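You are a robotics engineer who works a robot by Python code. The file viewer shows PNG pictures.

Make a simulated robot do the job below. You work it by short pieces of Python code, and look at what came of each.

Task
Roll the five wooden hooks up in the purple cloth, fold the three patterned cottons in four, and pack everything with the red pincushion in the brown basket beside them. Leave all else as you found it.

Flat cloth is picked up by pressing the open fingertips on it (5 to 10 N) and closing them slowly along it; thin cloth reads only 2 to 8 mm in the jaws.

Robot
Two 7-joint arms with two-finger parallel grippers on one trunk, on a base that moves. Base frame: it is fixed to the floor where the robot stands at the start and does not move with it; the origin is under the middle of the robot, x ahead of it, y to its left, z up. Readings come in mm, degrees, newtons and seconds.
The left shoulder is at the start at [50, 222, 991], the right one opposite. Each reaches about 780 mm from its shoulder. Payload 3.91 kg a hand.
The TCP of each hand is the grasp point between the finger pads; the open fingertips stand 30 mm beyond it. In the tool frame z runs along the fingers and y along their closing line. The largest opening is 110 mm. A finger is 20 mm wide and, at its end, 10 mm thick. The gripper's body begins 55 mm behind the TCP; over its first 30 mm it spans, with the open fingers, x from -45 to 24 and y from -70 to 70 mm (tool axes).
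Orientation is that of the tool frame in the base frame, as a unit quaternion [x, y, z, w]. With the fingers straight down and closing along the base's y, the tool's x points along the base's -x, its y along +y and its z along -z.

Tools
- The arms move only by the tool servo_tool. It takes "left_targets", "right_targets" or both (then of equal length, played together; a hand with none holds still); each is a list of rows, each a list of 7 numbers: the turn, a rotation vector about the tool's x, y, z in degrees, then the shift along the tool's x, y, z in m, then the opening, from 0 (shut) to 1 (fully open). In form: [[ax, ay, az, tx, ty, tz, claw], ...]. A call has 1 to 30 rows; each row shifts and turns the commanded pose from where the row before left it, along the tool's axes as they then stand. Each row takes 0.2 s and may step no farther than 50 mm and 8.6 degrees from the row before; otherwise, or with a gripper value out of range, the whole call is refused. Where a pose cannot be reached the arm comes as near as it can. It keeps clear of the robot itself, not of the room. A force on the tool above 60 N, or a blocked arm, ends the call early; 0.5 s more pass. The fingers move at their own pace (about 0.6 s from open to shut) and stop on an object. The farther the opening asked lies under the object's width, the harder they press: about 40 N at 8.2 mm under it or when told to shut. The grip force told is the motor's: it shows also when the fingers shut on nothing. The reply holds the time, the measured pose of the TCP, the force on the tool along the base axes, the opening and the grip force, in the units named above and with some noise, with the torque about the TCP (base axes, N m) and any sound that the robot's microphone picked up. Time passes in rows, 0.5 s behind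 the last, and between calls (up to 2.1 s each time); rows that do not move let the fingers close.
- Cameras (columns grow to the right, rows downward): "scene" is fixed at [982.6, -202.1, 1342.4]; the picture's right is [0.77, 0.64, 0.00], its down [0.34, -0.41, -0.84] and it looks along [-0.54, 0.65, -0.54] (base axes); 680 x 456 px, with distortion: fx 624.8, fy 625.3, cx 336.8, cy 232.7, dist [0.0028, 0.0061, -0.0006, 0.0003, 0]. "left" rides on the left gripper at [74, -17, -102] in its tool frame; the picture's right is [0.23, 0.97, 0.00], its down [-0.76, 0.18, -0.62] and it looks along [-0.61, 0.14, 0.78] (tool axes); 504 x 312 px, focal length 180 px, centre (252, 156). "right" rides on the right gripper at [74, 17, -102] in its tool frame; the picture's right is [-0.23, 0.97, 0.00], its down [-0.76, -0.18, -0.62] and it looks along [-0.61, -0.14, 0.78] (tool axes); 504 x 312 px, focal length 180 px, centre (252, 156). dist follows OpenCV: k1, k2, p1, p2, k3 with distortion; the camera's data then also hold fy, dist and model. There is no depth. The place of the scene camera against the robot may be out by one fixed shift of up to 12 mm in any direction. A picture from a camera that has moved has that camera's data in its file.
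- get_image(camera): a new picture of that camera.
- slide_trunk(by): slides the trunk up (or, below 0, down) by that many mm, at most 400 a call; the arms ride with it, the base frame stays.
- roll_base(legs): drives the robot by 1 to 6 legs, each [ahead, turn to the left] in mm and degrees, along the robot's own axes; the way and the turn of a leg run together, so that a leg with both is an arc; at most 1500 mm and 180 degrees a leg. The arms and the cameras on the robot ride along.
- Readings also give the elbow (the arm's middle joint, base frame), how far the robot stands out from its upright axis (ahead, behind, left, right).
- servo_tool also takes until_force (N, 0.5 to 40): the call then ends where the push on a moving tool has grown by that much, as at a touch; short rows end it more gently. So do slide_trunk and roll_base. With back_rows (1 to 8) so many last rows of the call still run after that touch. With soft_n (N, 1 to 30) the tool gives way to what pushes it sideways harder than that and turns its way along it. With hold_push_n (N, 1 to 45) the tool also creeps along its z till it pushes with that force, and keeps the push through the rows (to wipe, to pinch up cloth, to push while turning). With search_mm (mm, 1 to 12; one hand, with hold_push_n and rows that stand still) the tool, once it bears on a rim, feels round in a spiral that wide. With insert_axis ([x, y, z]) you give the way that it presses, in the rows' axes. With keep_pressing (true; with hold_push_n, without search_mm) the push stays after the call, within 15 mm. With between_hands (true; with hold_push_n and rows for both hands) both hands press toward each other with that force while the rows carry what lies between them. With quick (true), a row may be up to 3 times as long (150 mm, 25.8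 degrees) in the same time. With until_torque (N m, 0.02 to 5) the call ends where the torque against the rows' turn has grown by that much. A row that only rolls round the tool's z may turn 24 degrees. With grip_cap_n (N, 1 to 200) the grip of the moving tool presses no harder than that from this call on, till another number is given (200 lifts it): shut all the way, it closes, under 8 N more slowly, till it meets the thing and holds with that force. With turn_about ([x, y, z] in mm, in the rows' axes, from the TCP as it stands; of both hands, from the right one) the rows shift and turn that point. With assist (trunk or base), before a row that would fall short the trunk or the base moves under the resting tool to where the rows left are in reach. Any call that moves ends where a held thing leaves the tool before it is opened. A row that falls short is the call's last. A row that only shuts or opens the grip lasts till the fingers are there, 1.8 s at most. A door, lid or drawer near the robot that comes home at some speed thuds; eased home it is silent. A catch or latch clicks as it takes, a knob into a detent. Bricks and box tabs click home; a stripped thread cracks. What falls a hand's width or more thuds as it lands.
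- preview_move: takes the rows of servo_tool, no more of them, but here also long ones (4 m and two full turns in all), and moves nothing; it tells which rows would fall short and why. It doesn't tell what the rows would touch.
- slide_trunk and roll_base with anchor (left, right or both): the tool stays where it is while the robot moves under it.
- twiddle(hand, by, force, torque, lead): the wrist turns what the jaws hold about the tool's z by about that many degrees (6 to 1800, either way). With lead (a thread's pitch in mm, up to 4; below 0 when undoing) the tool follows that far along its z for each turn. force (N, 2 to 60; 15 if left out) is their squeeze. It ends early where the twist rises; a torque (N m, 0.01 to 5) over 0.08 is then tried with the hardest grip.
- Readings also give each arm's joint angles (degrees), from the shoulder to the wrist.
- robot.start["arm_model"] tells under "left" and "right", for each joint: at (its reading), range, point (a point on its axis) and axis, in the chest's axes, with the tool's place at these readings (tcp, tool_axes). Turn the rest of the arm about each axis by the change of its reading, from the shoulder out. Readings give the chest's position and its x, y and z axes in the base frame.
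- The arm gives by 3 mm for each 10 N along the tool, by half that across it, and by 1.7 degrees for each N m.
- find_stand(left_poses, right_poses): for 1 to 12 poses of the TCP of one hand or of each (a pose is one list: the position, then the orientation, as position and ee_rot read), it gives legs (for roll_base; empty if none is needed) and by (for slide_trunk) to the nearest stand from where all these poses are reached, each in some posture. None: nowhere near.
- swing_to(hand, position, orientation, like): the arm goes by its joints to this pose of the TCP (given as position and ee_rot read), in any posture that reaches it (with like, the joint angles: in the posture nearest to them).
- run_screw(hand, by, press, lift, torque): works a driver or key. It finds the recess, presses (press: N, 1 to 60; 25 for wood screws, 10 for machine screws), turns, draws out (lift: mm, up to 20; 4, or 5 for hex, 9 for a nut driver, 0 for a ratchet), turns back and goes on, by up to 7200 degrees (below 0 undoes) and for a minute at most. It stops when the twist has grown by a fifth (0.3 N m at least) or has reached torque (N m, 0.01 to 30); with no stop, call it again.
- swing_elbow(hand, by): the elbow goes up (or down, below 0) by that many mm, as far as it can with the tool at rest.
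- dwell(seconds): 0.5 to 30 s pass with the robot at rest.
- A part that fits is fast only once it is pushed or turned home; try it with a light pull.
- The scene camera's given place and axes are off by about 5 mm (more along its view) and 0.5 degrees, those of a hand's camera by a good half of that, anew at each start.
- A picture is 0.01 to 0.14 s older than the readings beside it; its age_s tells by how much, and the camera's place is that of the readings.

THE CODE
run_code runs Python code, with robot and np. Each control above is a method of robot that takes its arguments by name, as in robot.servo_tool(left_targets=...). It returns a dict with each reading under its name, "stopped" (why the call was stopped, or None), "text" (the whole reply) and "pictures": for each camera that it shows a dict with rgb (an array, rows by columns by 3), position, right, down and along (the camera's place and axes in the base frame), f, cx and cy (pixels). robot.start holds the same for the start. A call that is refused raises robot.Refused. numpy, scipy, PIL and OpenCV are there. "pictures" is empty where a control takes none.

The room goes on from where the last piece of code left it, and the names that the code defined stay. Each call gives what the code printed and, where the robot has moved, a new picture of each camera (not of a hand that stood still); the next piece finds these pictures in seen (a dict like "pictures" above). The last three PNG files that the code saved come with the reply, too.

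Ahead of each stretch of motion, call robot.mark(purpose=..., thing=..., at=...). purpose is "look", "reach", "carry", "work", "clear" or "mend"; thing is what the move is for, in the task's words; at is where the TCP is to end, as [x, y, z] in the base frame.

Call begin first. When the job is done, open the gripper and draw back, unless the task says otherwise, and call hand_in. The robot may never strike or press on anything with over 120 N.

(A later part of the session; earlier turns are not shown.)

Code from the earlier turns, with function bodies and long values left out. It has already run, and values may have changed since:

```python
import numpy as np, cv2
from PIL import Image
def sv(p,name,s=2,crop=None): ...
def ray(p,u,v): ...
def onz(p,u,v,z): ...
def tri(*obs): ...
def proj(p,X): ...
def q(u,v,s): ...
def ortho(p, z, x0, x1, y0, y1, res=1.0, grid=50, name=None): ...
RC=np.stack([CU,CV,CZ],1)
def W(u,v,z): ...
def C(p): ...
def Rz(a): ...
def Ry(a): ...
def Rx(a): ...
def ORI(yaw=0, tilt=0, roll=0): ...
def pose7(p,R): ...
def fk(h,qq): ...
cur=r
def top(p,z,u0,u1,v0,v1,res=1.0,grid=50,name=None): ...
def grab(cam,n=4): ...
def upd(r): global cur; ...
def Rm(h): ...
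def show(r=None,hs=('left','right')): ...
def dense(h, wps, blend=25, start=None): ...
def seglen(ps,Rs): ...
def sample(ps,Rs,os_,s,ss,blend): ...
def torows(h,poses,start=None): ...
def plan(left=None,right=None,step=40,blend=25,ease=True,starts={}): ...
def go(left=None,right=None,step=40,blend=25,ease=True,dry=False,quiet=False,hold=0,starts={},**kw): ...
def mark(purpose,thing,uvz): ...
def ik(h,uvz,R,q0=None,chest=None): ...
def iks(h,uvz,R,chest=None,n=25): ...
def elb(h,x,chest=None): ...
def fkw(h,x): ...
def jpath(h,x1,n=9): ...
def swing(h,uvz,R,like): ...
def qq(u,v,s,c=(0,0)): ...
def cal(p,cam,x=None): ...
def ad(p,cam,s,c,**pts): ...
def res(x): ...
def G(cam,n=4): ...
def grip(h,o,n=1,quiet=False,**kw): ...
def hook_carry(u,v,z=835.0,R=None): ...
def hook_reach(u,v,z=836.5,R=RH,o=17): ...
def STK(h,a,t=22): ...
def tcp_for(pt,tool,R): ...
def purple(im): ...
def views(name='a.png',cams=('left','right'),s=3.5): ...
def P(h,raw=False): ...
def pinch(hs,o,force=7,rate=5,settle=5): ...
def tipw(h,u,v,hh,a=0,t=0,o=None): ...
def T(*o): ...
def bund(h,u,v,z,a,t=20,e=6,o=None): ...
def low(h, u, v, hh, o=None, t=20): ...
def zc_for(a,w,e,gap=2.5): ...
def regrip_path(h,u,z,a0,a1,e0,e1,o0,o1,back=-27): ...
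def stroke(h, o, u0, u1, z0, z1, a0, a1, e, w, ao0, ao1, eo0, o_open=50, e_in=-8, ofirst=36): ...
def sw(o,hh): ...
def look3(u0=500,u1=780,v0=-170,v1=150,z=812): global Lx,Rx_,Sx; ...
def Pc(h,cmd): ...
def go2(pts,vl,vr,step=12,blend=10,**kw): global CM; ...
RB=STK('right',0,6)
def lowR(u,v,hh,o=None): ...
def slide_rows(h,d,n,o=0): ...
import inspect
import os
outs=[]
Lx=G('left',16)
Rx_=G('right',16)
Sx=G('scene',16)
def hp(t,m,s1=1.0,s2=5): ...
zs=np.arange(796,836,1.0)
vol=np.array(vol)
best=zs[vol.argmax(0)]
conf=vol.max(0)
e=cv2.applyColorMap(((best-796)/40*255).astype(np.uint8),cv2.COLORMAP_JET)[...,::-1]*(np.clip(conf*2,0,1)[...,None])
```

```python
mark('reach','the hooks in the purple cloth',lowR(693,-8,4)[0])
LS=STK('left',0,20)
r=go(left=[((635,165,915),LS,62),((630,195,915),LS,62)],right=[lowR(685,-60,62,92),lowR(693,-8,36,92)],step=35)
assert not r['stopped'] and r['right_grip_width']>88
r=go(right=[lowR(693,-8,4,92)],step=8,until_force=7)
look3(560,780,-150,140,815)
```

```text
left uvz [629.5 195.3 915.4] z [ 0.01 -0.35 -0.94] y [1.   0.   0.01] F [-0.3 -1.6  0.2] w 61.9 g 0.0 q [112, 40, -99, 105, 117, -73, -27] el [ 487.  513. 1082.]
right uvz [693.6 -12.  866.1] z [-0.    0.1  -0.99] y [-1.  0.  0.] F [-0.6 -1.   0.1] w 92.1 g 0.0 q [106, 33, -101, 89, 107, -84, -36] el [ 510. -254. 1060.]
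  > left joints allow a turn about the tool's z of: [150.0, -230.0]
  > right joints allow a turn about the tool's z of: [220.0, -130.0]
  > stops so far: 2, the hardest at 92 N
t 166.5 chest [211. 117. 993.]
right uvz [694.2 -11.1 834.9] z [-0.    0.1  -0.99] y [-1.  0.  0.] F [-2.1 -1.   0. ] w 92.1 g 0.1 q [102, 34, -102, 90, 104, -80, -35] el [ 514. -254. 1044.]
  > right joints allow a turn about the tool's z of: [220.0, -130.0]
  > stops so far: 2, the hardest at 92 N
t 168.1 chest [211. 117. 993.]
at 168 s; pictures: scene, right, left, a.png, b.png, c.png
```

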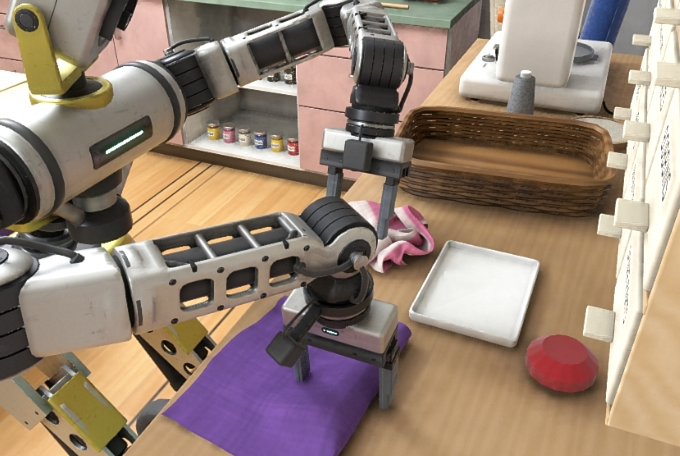

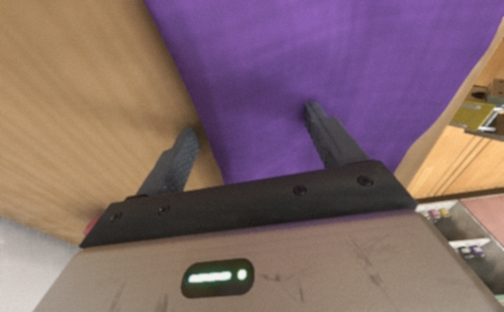

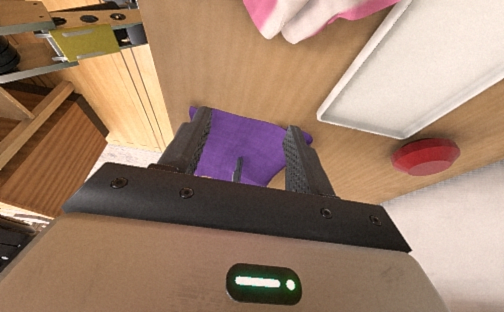

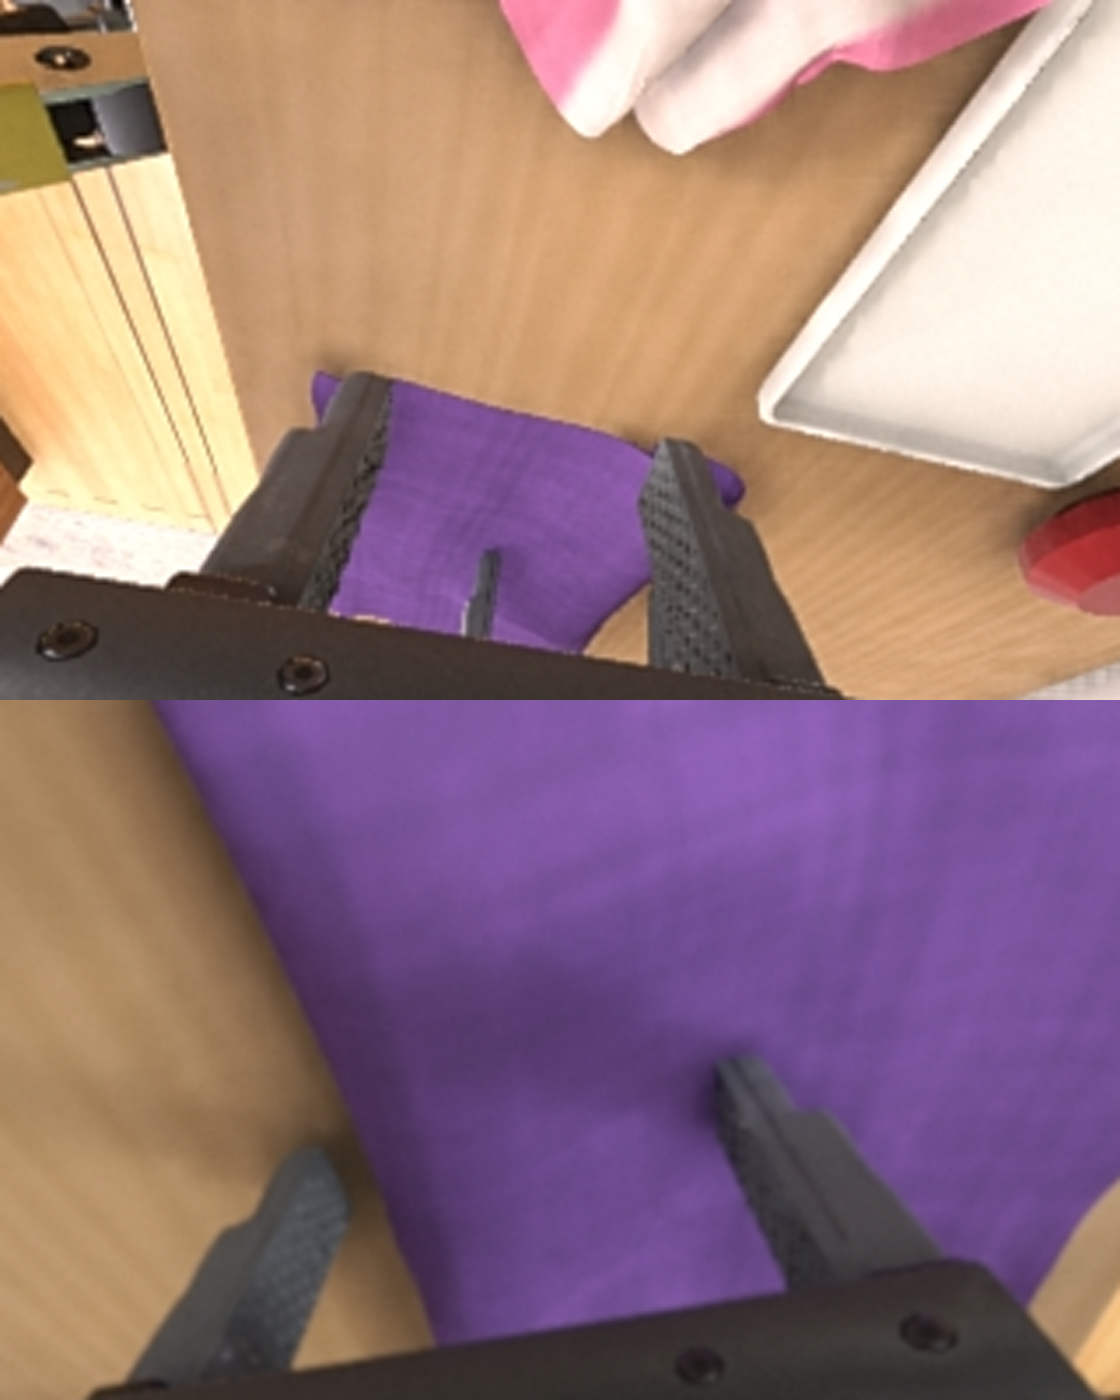

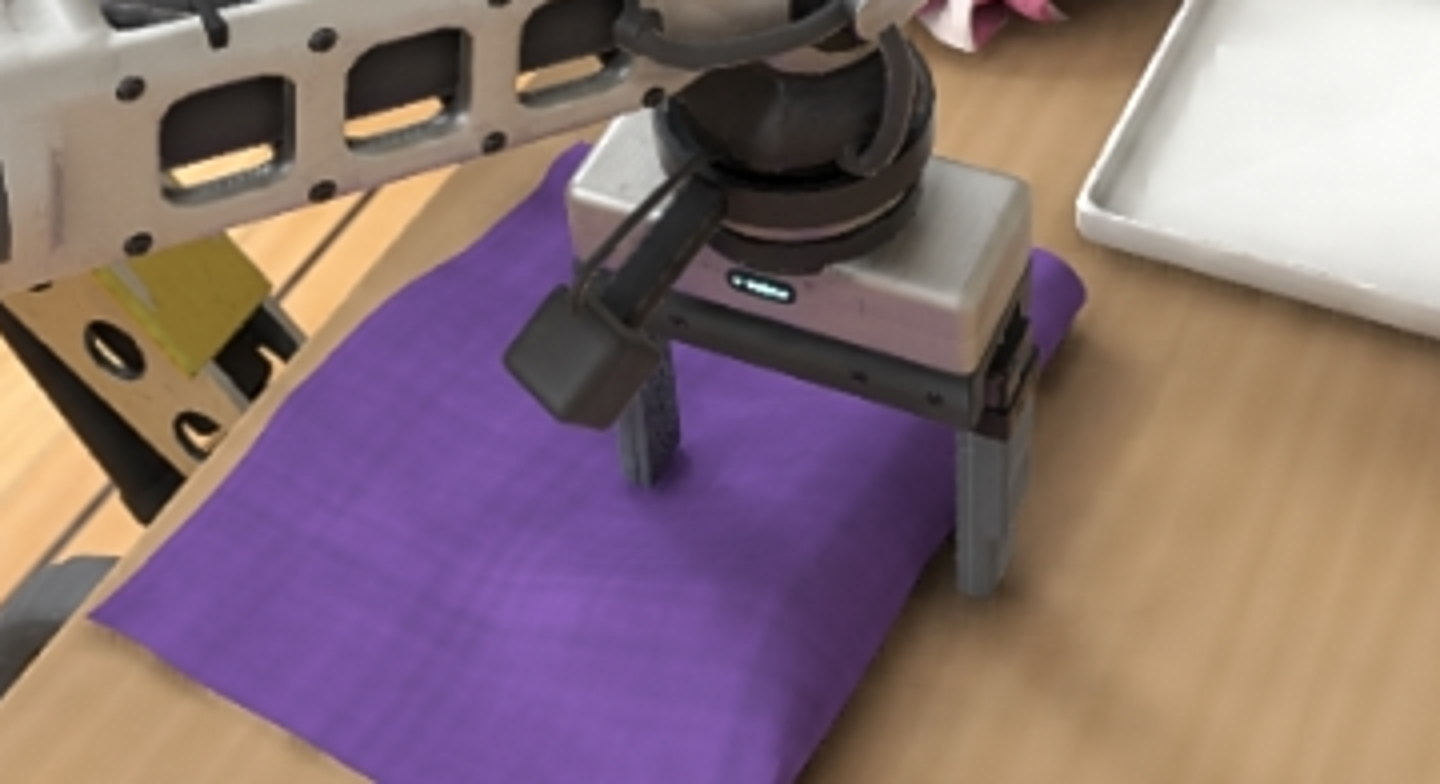

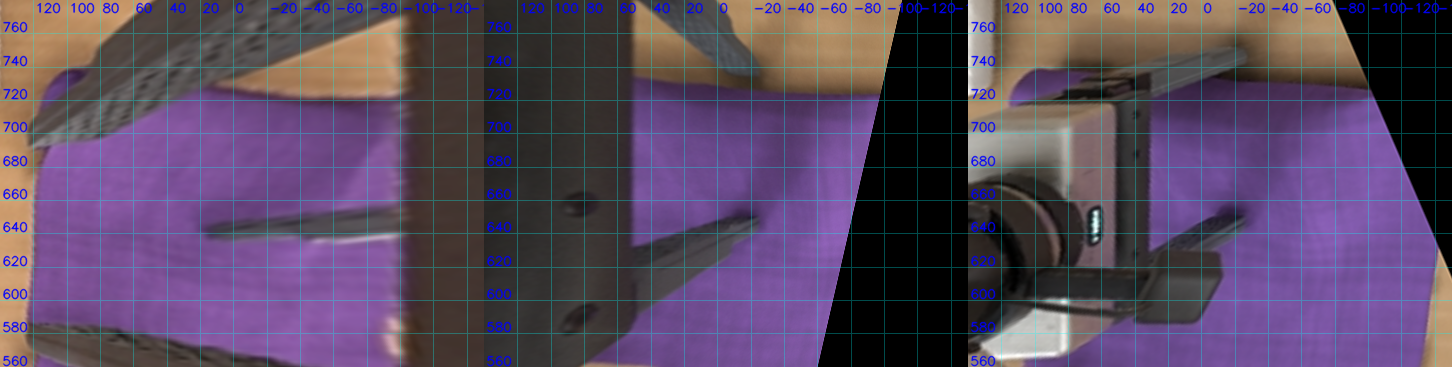

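```python
mark('work','roll the hooks up in the purple cloth',lowR(701,-8,4)[0])
r=go(right=[lowR(701,-8,4,60)],step=2,ease=False,quiet=True)
r=grip('right',0,1,grip_cap_n=10)
r=grip('right',0,2)
look3(560,780,-150,140,815)
```

```text
right uvz [700.3 -10.6 834.9] z [ 0.    0.11 -0.99] y [-1. -0. -0.] F [-2.1 -0.5 -0.4] w 34.7 g 9.5 q [102, 33, -102, 89, 104, -80, -37] el [ 515. -253. 1043.]
  > right joints allow a turn about the tool's z of: [220.0, -130.0]
  > stops so far: 2, the hardest at 92 N
t 171.7 chest [211. 117. 993.]
right uvz [700.3 -10.6 834.9] z [ 0.    0.11 -0.99] y [-1. -0. -0.] F [-3.9 -0.6 -0.1] w 34.7 g 9.0 q [102, 33, -102, 89, 104, -80, -37] el [ 515. -253. 1043.]
  > right joints allow a turn about the tool's z of: [220.0, -130.0]
  > stops so far: 2, the hardest at 92 N
t 172.2 chest [211. 117. 993.]
at 173 s; pictures: scene, right, a.png, b.png, c.png
```

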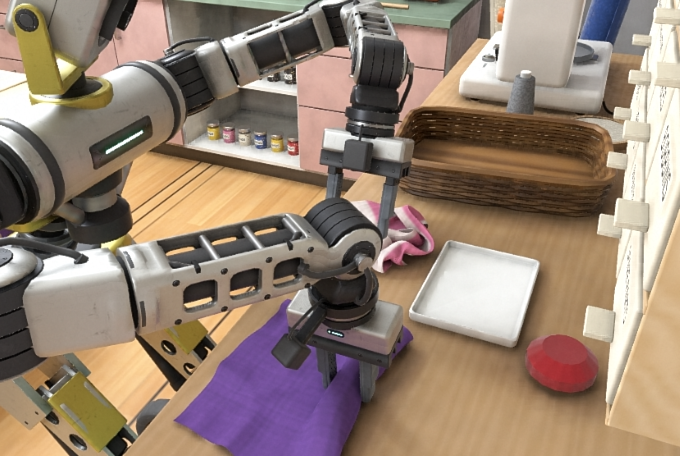

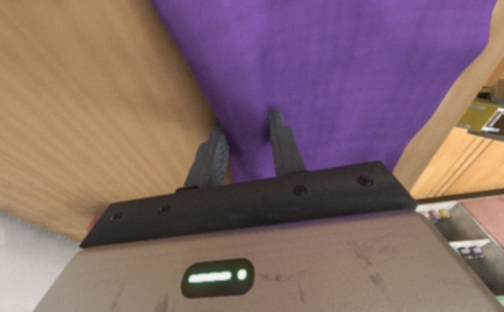

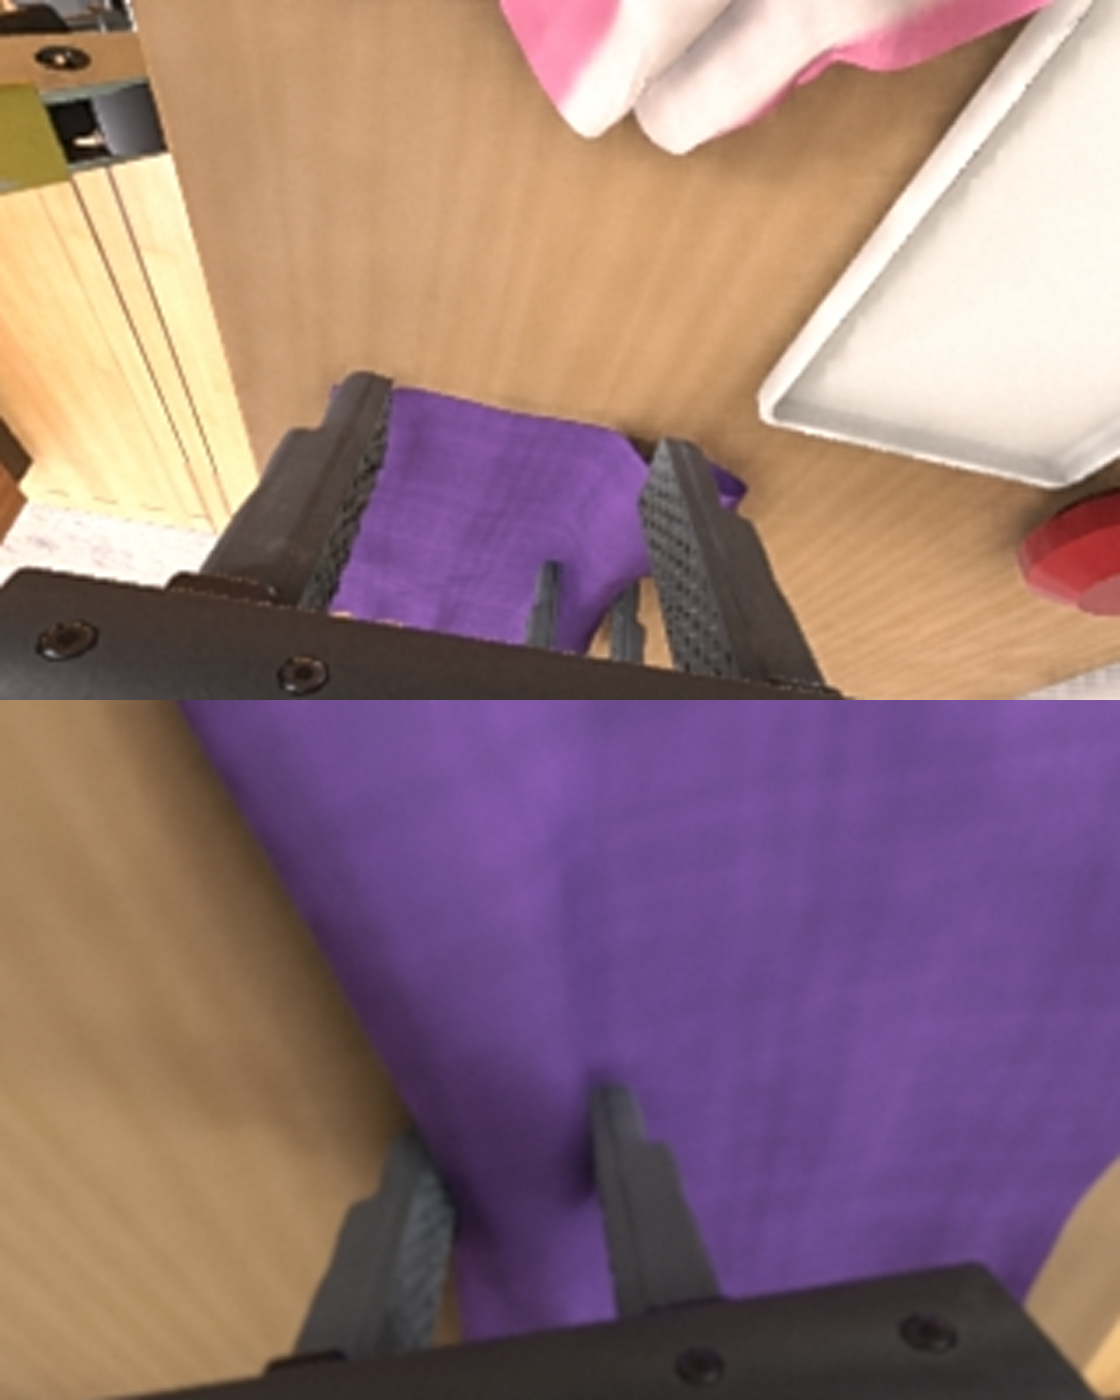

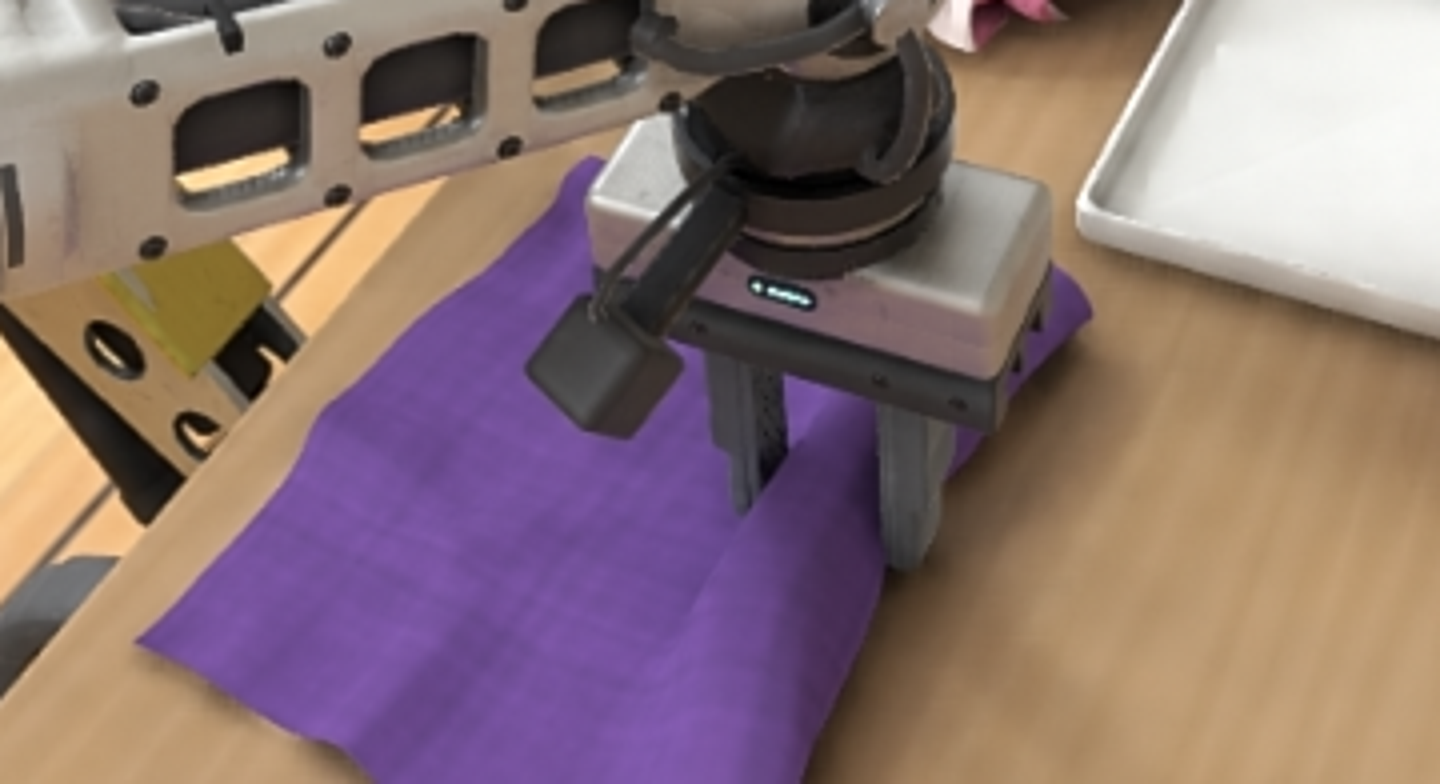

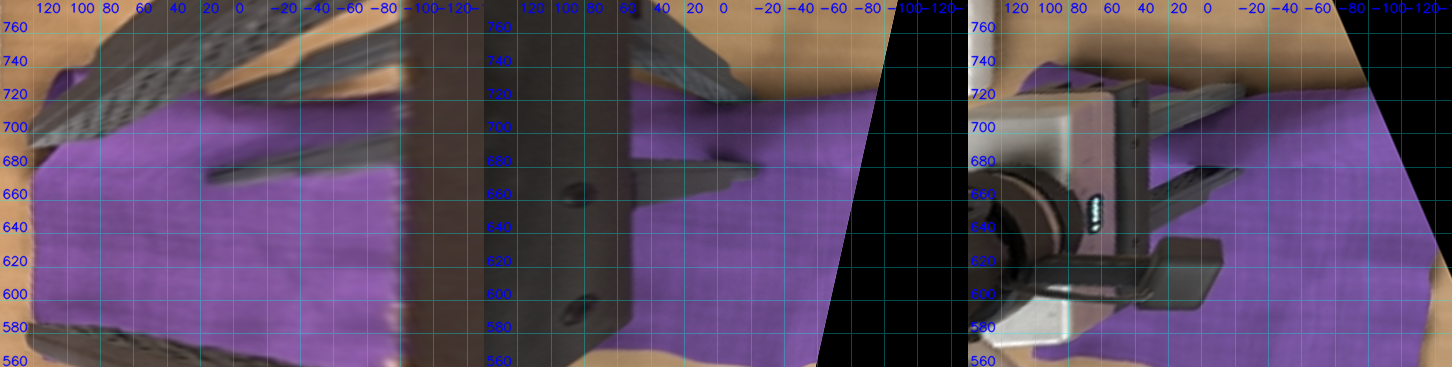

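```python
def RYW(psi,a): return RC@Rz(psi)@Ry(a)@RC.T@RB
def bw(u,v,hh,psi,a,o=0):
    R=RYW(psi,a);return (tcp_for((u,v,801+hh),(0,0,30),R),R,o)
lift=[bw(695,-8,30,0,0),bw(680,10,100,25,-5),bw(660,55,150,90,-25)]
lay=[bw(660,45,125,90,-32),bw(660,5,75,90,-45),bw(660,-35,32,90,-55)]
rollf=[bw(660,-20,20,90,-35),bw(660,10,5,90,0),bw(660,25,12,90,20)]
go(right=lift,dry=True,step=25)
q=np.array(cur['right_joint angles'])
for w in lift+lay+rollf:
    q,e=ik('right',w[0],w[1],q);print(np.round(w[0]),np.round(q).astype(int),np.round(e,1))
```

```text
23 rows: every row is in reach
[695. -11. 861.] [ 105   33 -100   89  106  -83  -36] 0.0
[679.   6. 931.] [110  33 -94  91 109 -89 -57] 0.0
[663.  42. 978.] [ 102   33  -77   86  118  -92 -122] 0.0
[663.  29. 951.] [  96   39  -76   91  119  -85 -126] 0.0
[663. -16. 897.] [  83   51  -73   95  124  -76 -141] 0.0
[663. -59. 850.] [  71   58  -70   91  132  -73 -158] 0.0
[663. -37. 845.] [  81   51  -77   95  115  -78 -140] 0.0
[663.  10. 836.] [  94   29  -90   91   99  -95 -118] 0.0
[663.  35. 841.] [  98   13  -97   81   97 -107 -112] 0.0
at 175 s; pictures: scene
```

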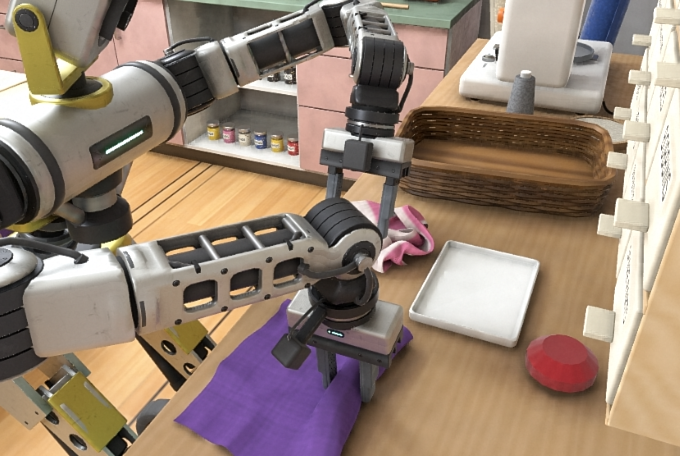

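```python
mark('work','roll the hooks up in the purple cloth',lift[-1][0])
r=go(right=[bw(695,-8,30,0,0),bw(688,0,60,0,-5)],step=14)
look3(560,780,-150,140,815)
```

```text
right uvz [685.5  -3.3 891. ] z [ 0.08  0.1  -0.99] y [-1.   -0.   -0.09] F [-1.4 -1.6 -2.2] w 34.7 g 8.4 q [109, 34, -100, 95, 105, -82, -32] el [ 503. -258. 1074.]
  > right joints allow a turn about the tool's z of: [220.0, -140.0]
  > stops so far: 2, the hardest at 92 N
t 177.1 chest [211. 117. 992.]
at 178 s; pictures: scene, right, a.png, b.png, c.png
```

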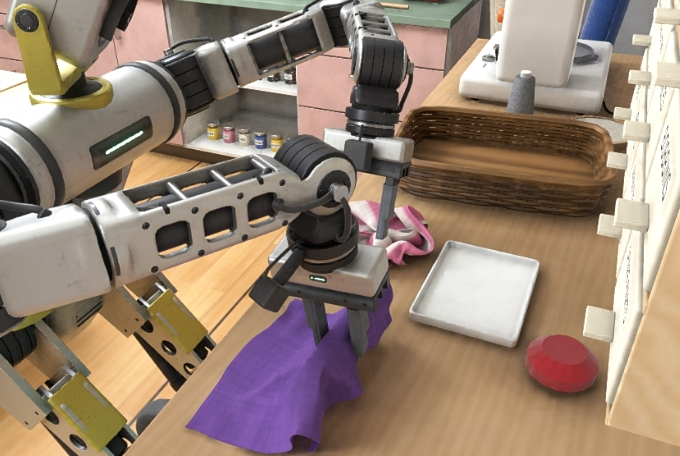

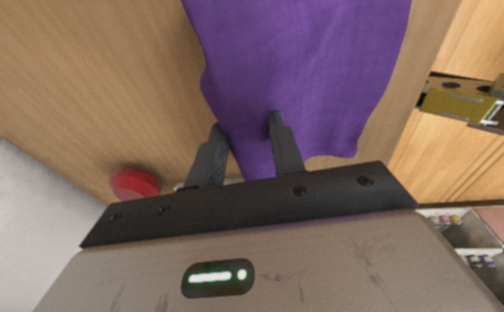

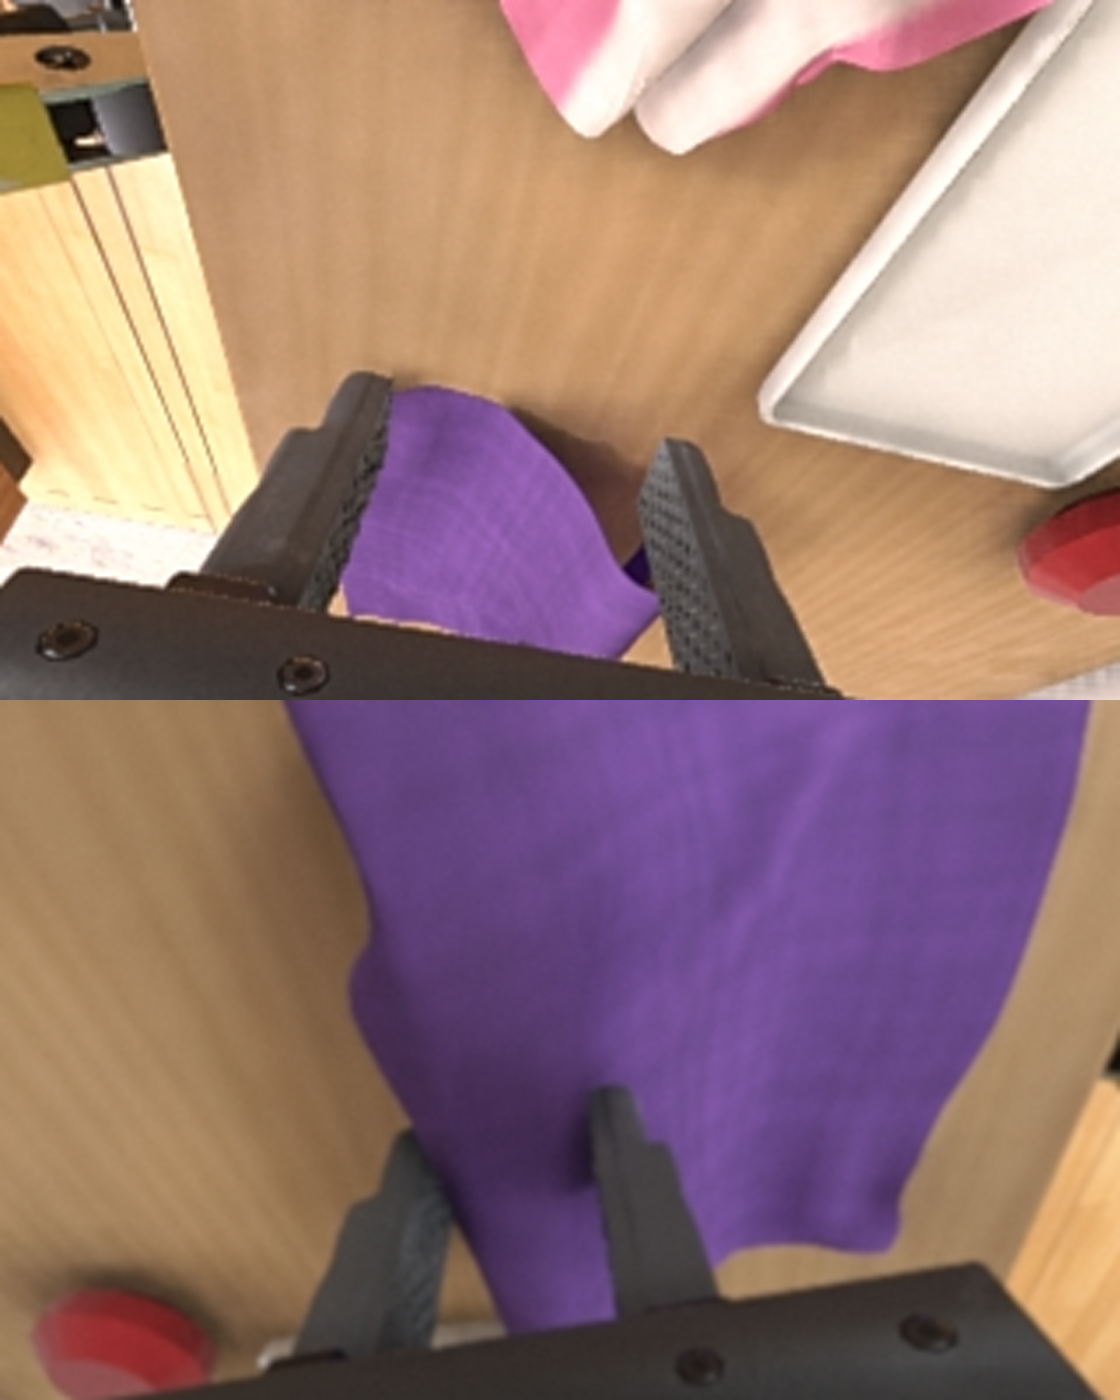

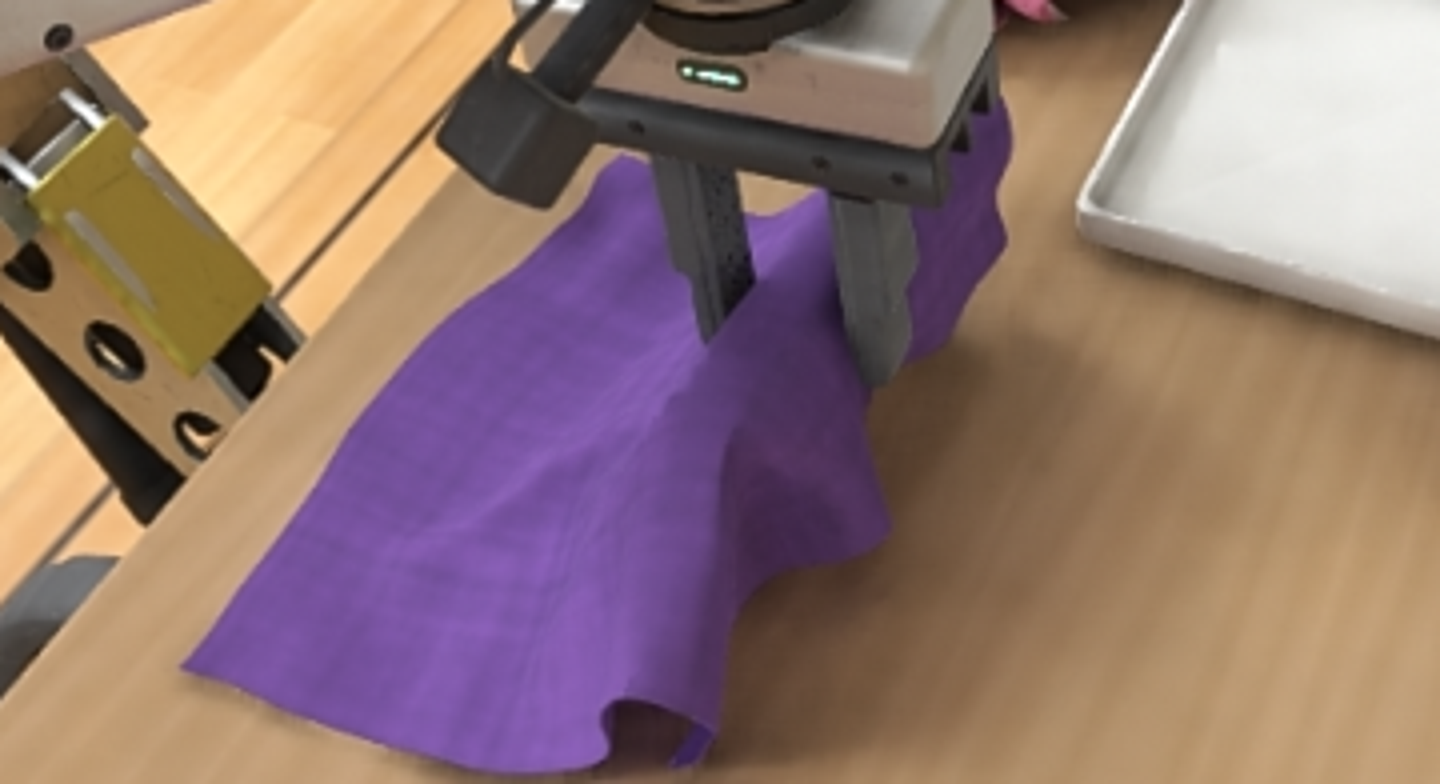

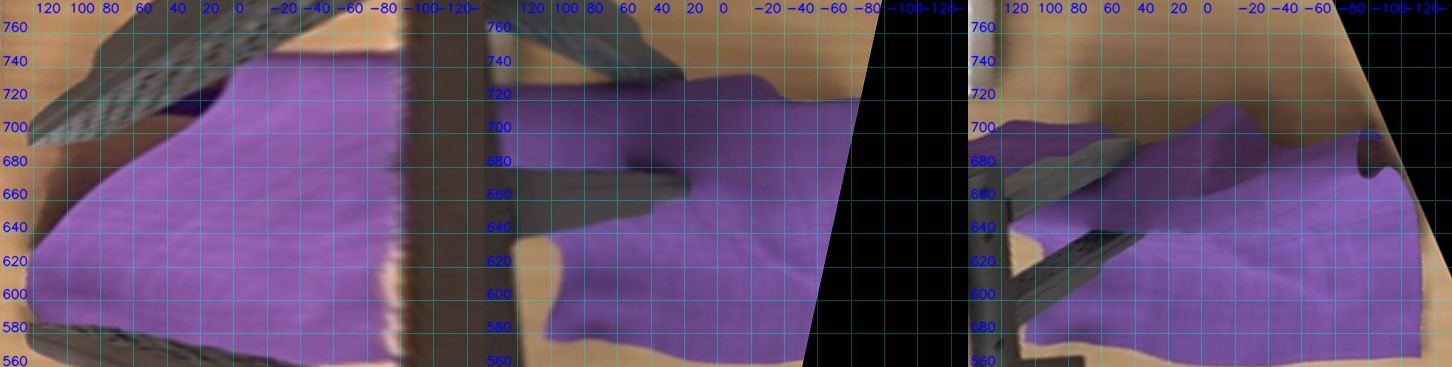

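```python
r=go(right=[bw(672,12,112,20,-10),bw(660,40,145,65,-20),bw(660,55,148,90,-25)],step=25)
Lx=G('left');Rx_=G('right');Sx=G('scene')
Image.fromarray(np.vstack([cv2.resize(x['rgb'][0:200,100:420],None,fx=3.5,fy=3.5,interpolation=cv2.INTER_CUBIC) for x in (Lx,Rx_)])).save('a.png')
sv(Sx,'b.png',4,(200,180,500,420))
```

```text
right uvz [662.9  43.  976.4] z [-0.1   0.42 -0.9 ] y [ 0.   -0.91 -0.42] F [-3.  -0.3  0.3] w 34.7 g 7.6 q [102, 33, -79, 86, 118, -91, -122] el [ 513. -251. 1053.]
  > right joints allow a turn about the tool's z of: [320.0, -50.0]
  > stops so far: 2, the hardest at 92 N
t 182.5 chest [211. 117. 992.]
at 183 s; pictures: scene, right, a.png, b.png
```

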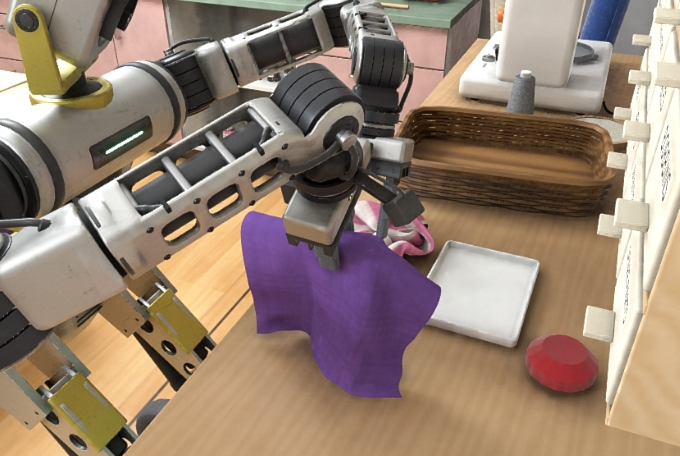

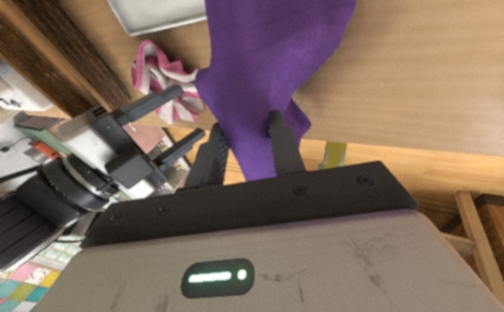

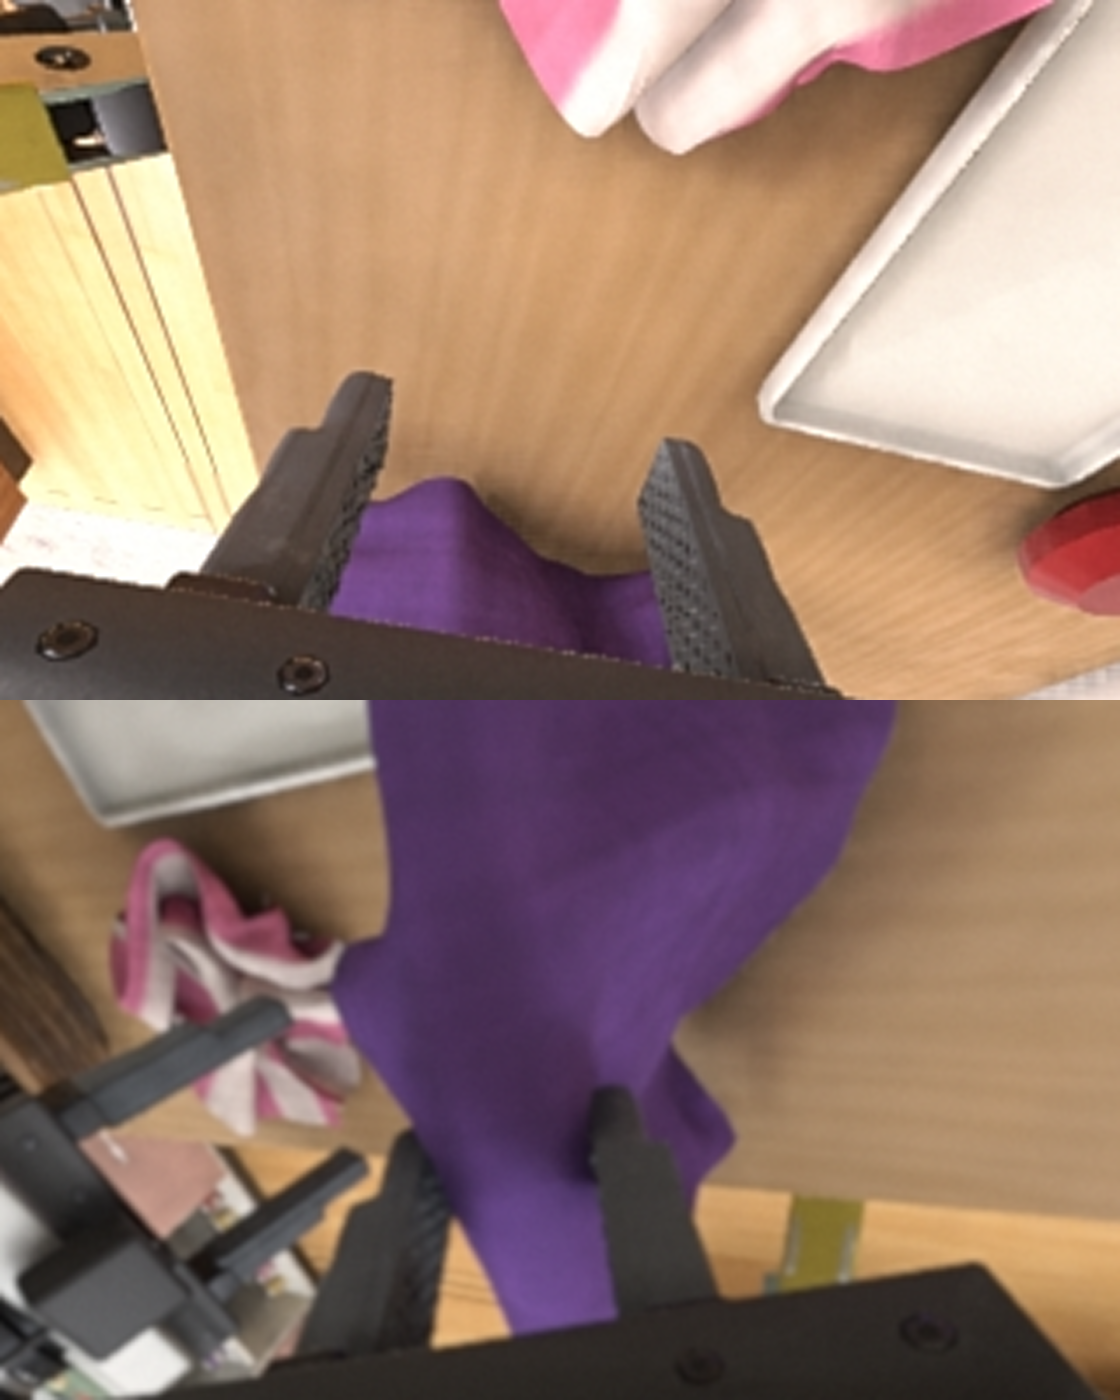

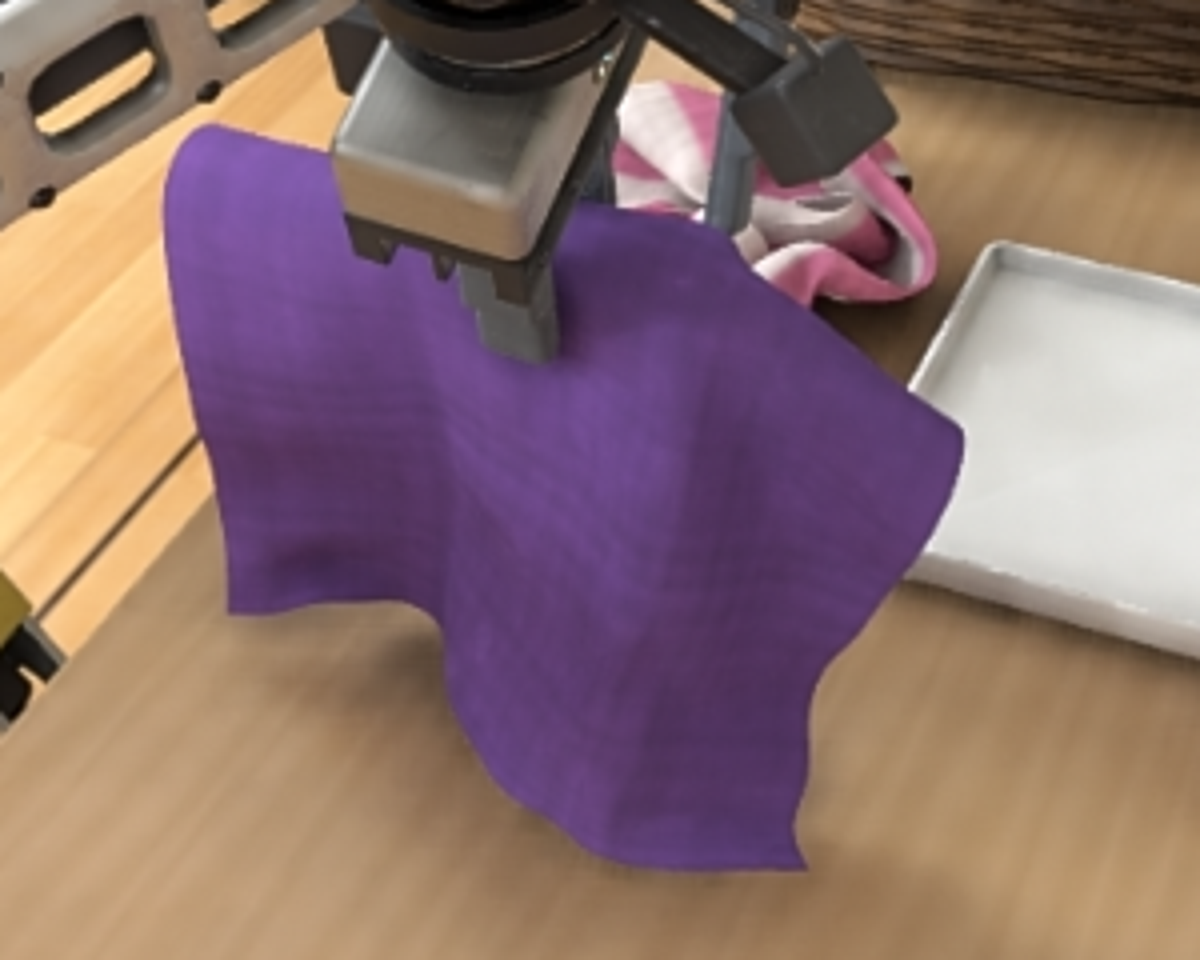

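```python
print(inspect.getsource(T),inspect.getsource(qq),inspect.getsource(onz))
for px in [(807,869),(620,865),(500,785),(440,620),(400,600),(230,613)]:
    x,y=qq(*px,4,(200,180,500,420))
    print(px,[C(onz(Sx,x,y,z)).round(0).tolist() for z in (801,815,830)])
for px in [(440,480),(590,575),(375,503)]:
    x,y=qq(*px,3.5,(100,0,420,200))
    print('L',px,[C(onz(Lx,x,y,z)).round(0).tolist() for z in (801,815,830)])
sv(Lx,'a.png',2.5,(0,0,504,312));sv(Rx_,'b.png',2.5,(0,0,504,312))
```

```text
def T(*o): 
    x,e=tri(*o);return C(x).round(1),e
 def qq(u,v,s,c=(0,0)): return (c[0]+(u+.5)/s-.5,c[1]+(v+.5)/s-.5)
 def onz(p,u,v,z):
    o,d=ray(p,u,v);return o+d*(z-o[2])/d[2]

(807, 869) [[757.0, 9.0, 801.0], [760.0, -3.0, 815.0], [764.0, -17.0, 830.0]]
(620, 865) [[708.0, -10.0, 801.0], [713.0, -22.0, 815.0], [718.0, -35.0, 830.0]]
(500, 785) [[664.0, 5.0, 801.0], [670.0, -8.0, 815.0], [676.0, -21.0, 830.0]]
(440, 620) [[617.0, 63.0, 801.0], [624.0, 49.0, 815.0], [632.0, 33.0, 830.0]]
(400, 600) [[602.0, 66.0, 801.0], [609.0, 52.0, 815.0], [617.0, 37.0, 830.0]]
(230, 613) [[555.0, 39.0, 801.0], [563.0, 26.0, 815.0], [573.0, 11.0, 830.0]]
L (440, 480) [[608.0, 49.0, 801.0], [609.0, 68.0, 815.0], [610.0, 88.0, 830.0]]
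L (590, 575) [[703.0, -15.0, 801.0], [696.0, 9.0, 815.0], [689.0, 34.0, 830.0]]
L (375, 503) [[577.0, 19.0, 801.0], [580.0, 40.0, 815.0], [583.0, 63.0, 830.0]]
at 183 s; pictures: a.png, b.png
```

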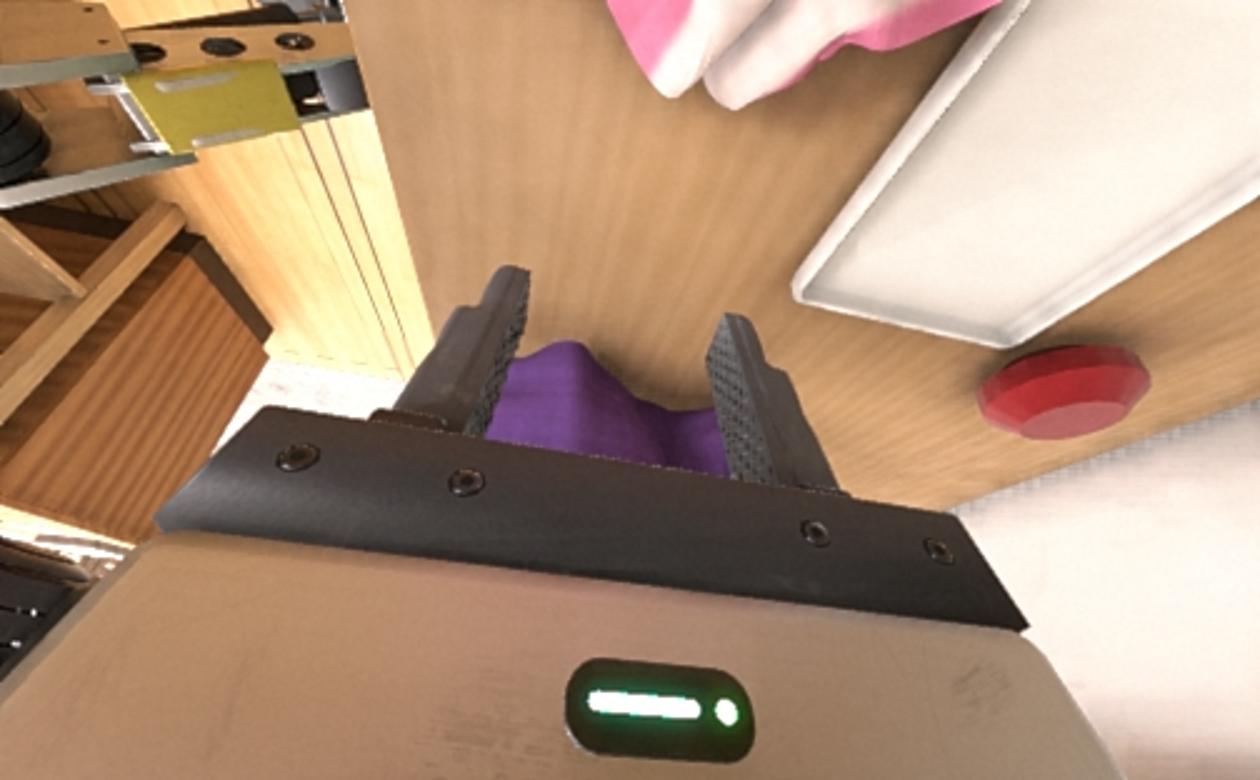

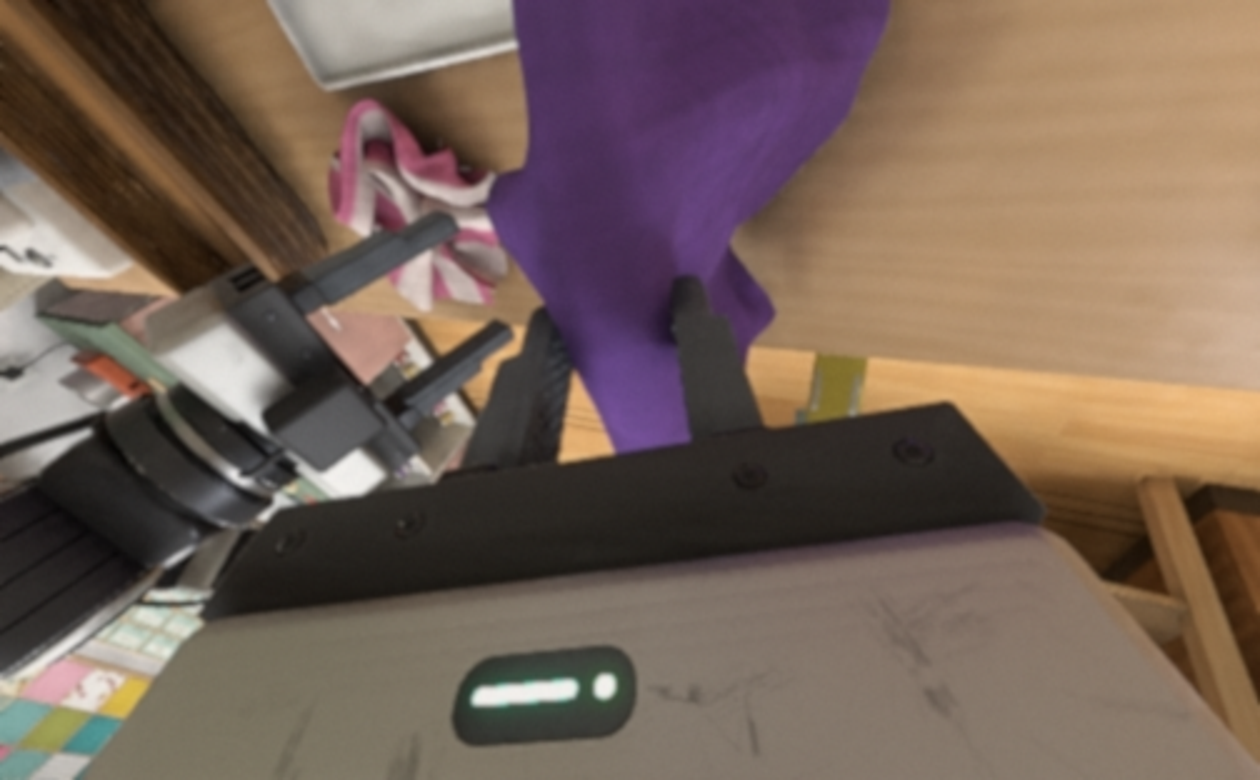

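```python
lay=[bw(655,80,156,90,-25),bw(652,104,154,90,-25),bw(650,92,146,90,-26),bw(650,62,138,90,-30),bw(650,20,108,90,-38),bw(650,-18,68,90,-48),bw(650,-52,30,90,-55)]
mark('work','roll the hooks up in the purple cloth',lay[-1][0])
r=go(right=lay,step=17,blend=15)
def lookR(u0=500,u1=820,v0=-140,v1=160,z=803,crop=(140,230,500,456)):
    global Lx,Rx_,Sx
    Lx=G('left');Rx_=G('right');Sx=G('scene')
    Image.fromarray(np.vstack([cv2.resize(x['rgb'][0:200,100:420],None,fx=3.5,fy=3.5,interpolation=cv2.INTER_CUBIC) for x in (Lx,Rx_)])).save('a.png')
    sv(Sx,'b.png',4,crop)
    Image.fromarray(np.hstack([top(x,z,u0,u1,v0,v1,0.6,20) for x in (Lx,Rx_,Sx)])).save('c.png')
lookR()
```

```text
right uvz [652.8 -76.5 847.6] z [-0.09  0.81 -0.57] y [ 0.   -0.58 -0.82] F [-0.7  0.4  0.2] w 34.4 g 8.2 q [73, 62, -74, 93, 134, -72, -161] el [ 412. -360.  950.]
  > right joints allow a turn about the tool's z of: [350.0, -10.0]
  > stops so far: 2, the hardest at 92 N
t 187.1 chest [211. 117. 991.]
at 187 s; pictures: scene, right, a.png, b.png, c.png
```

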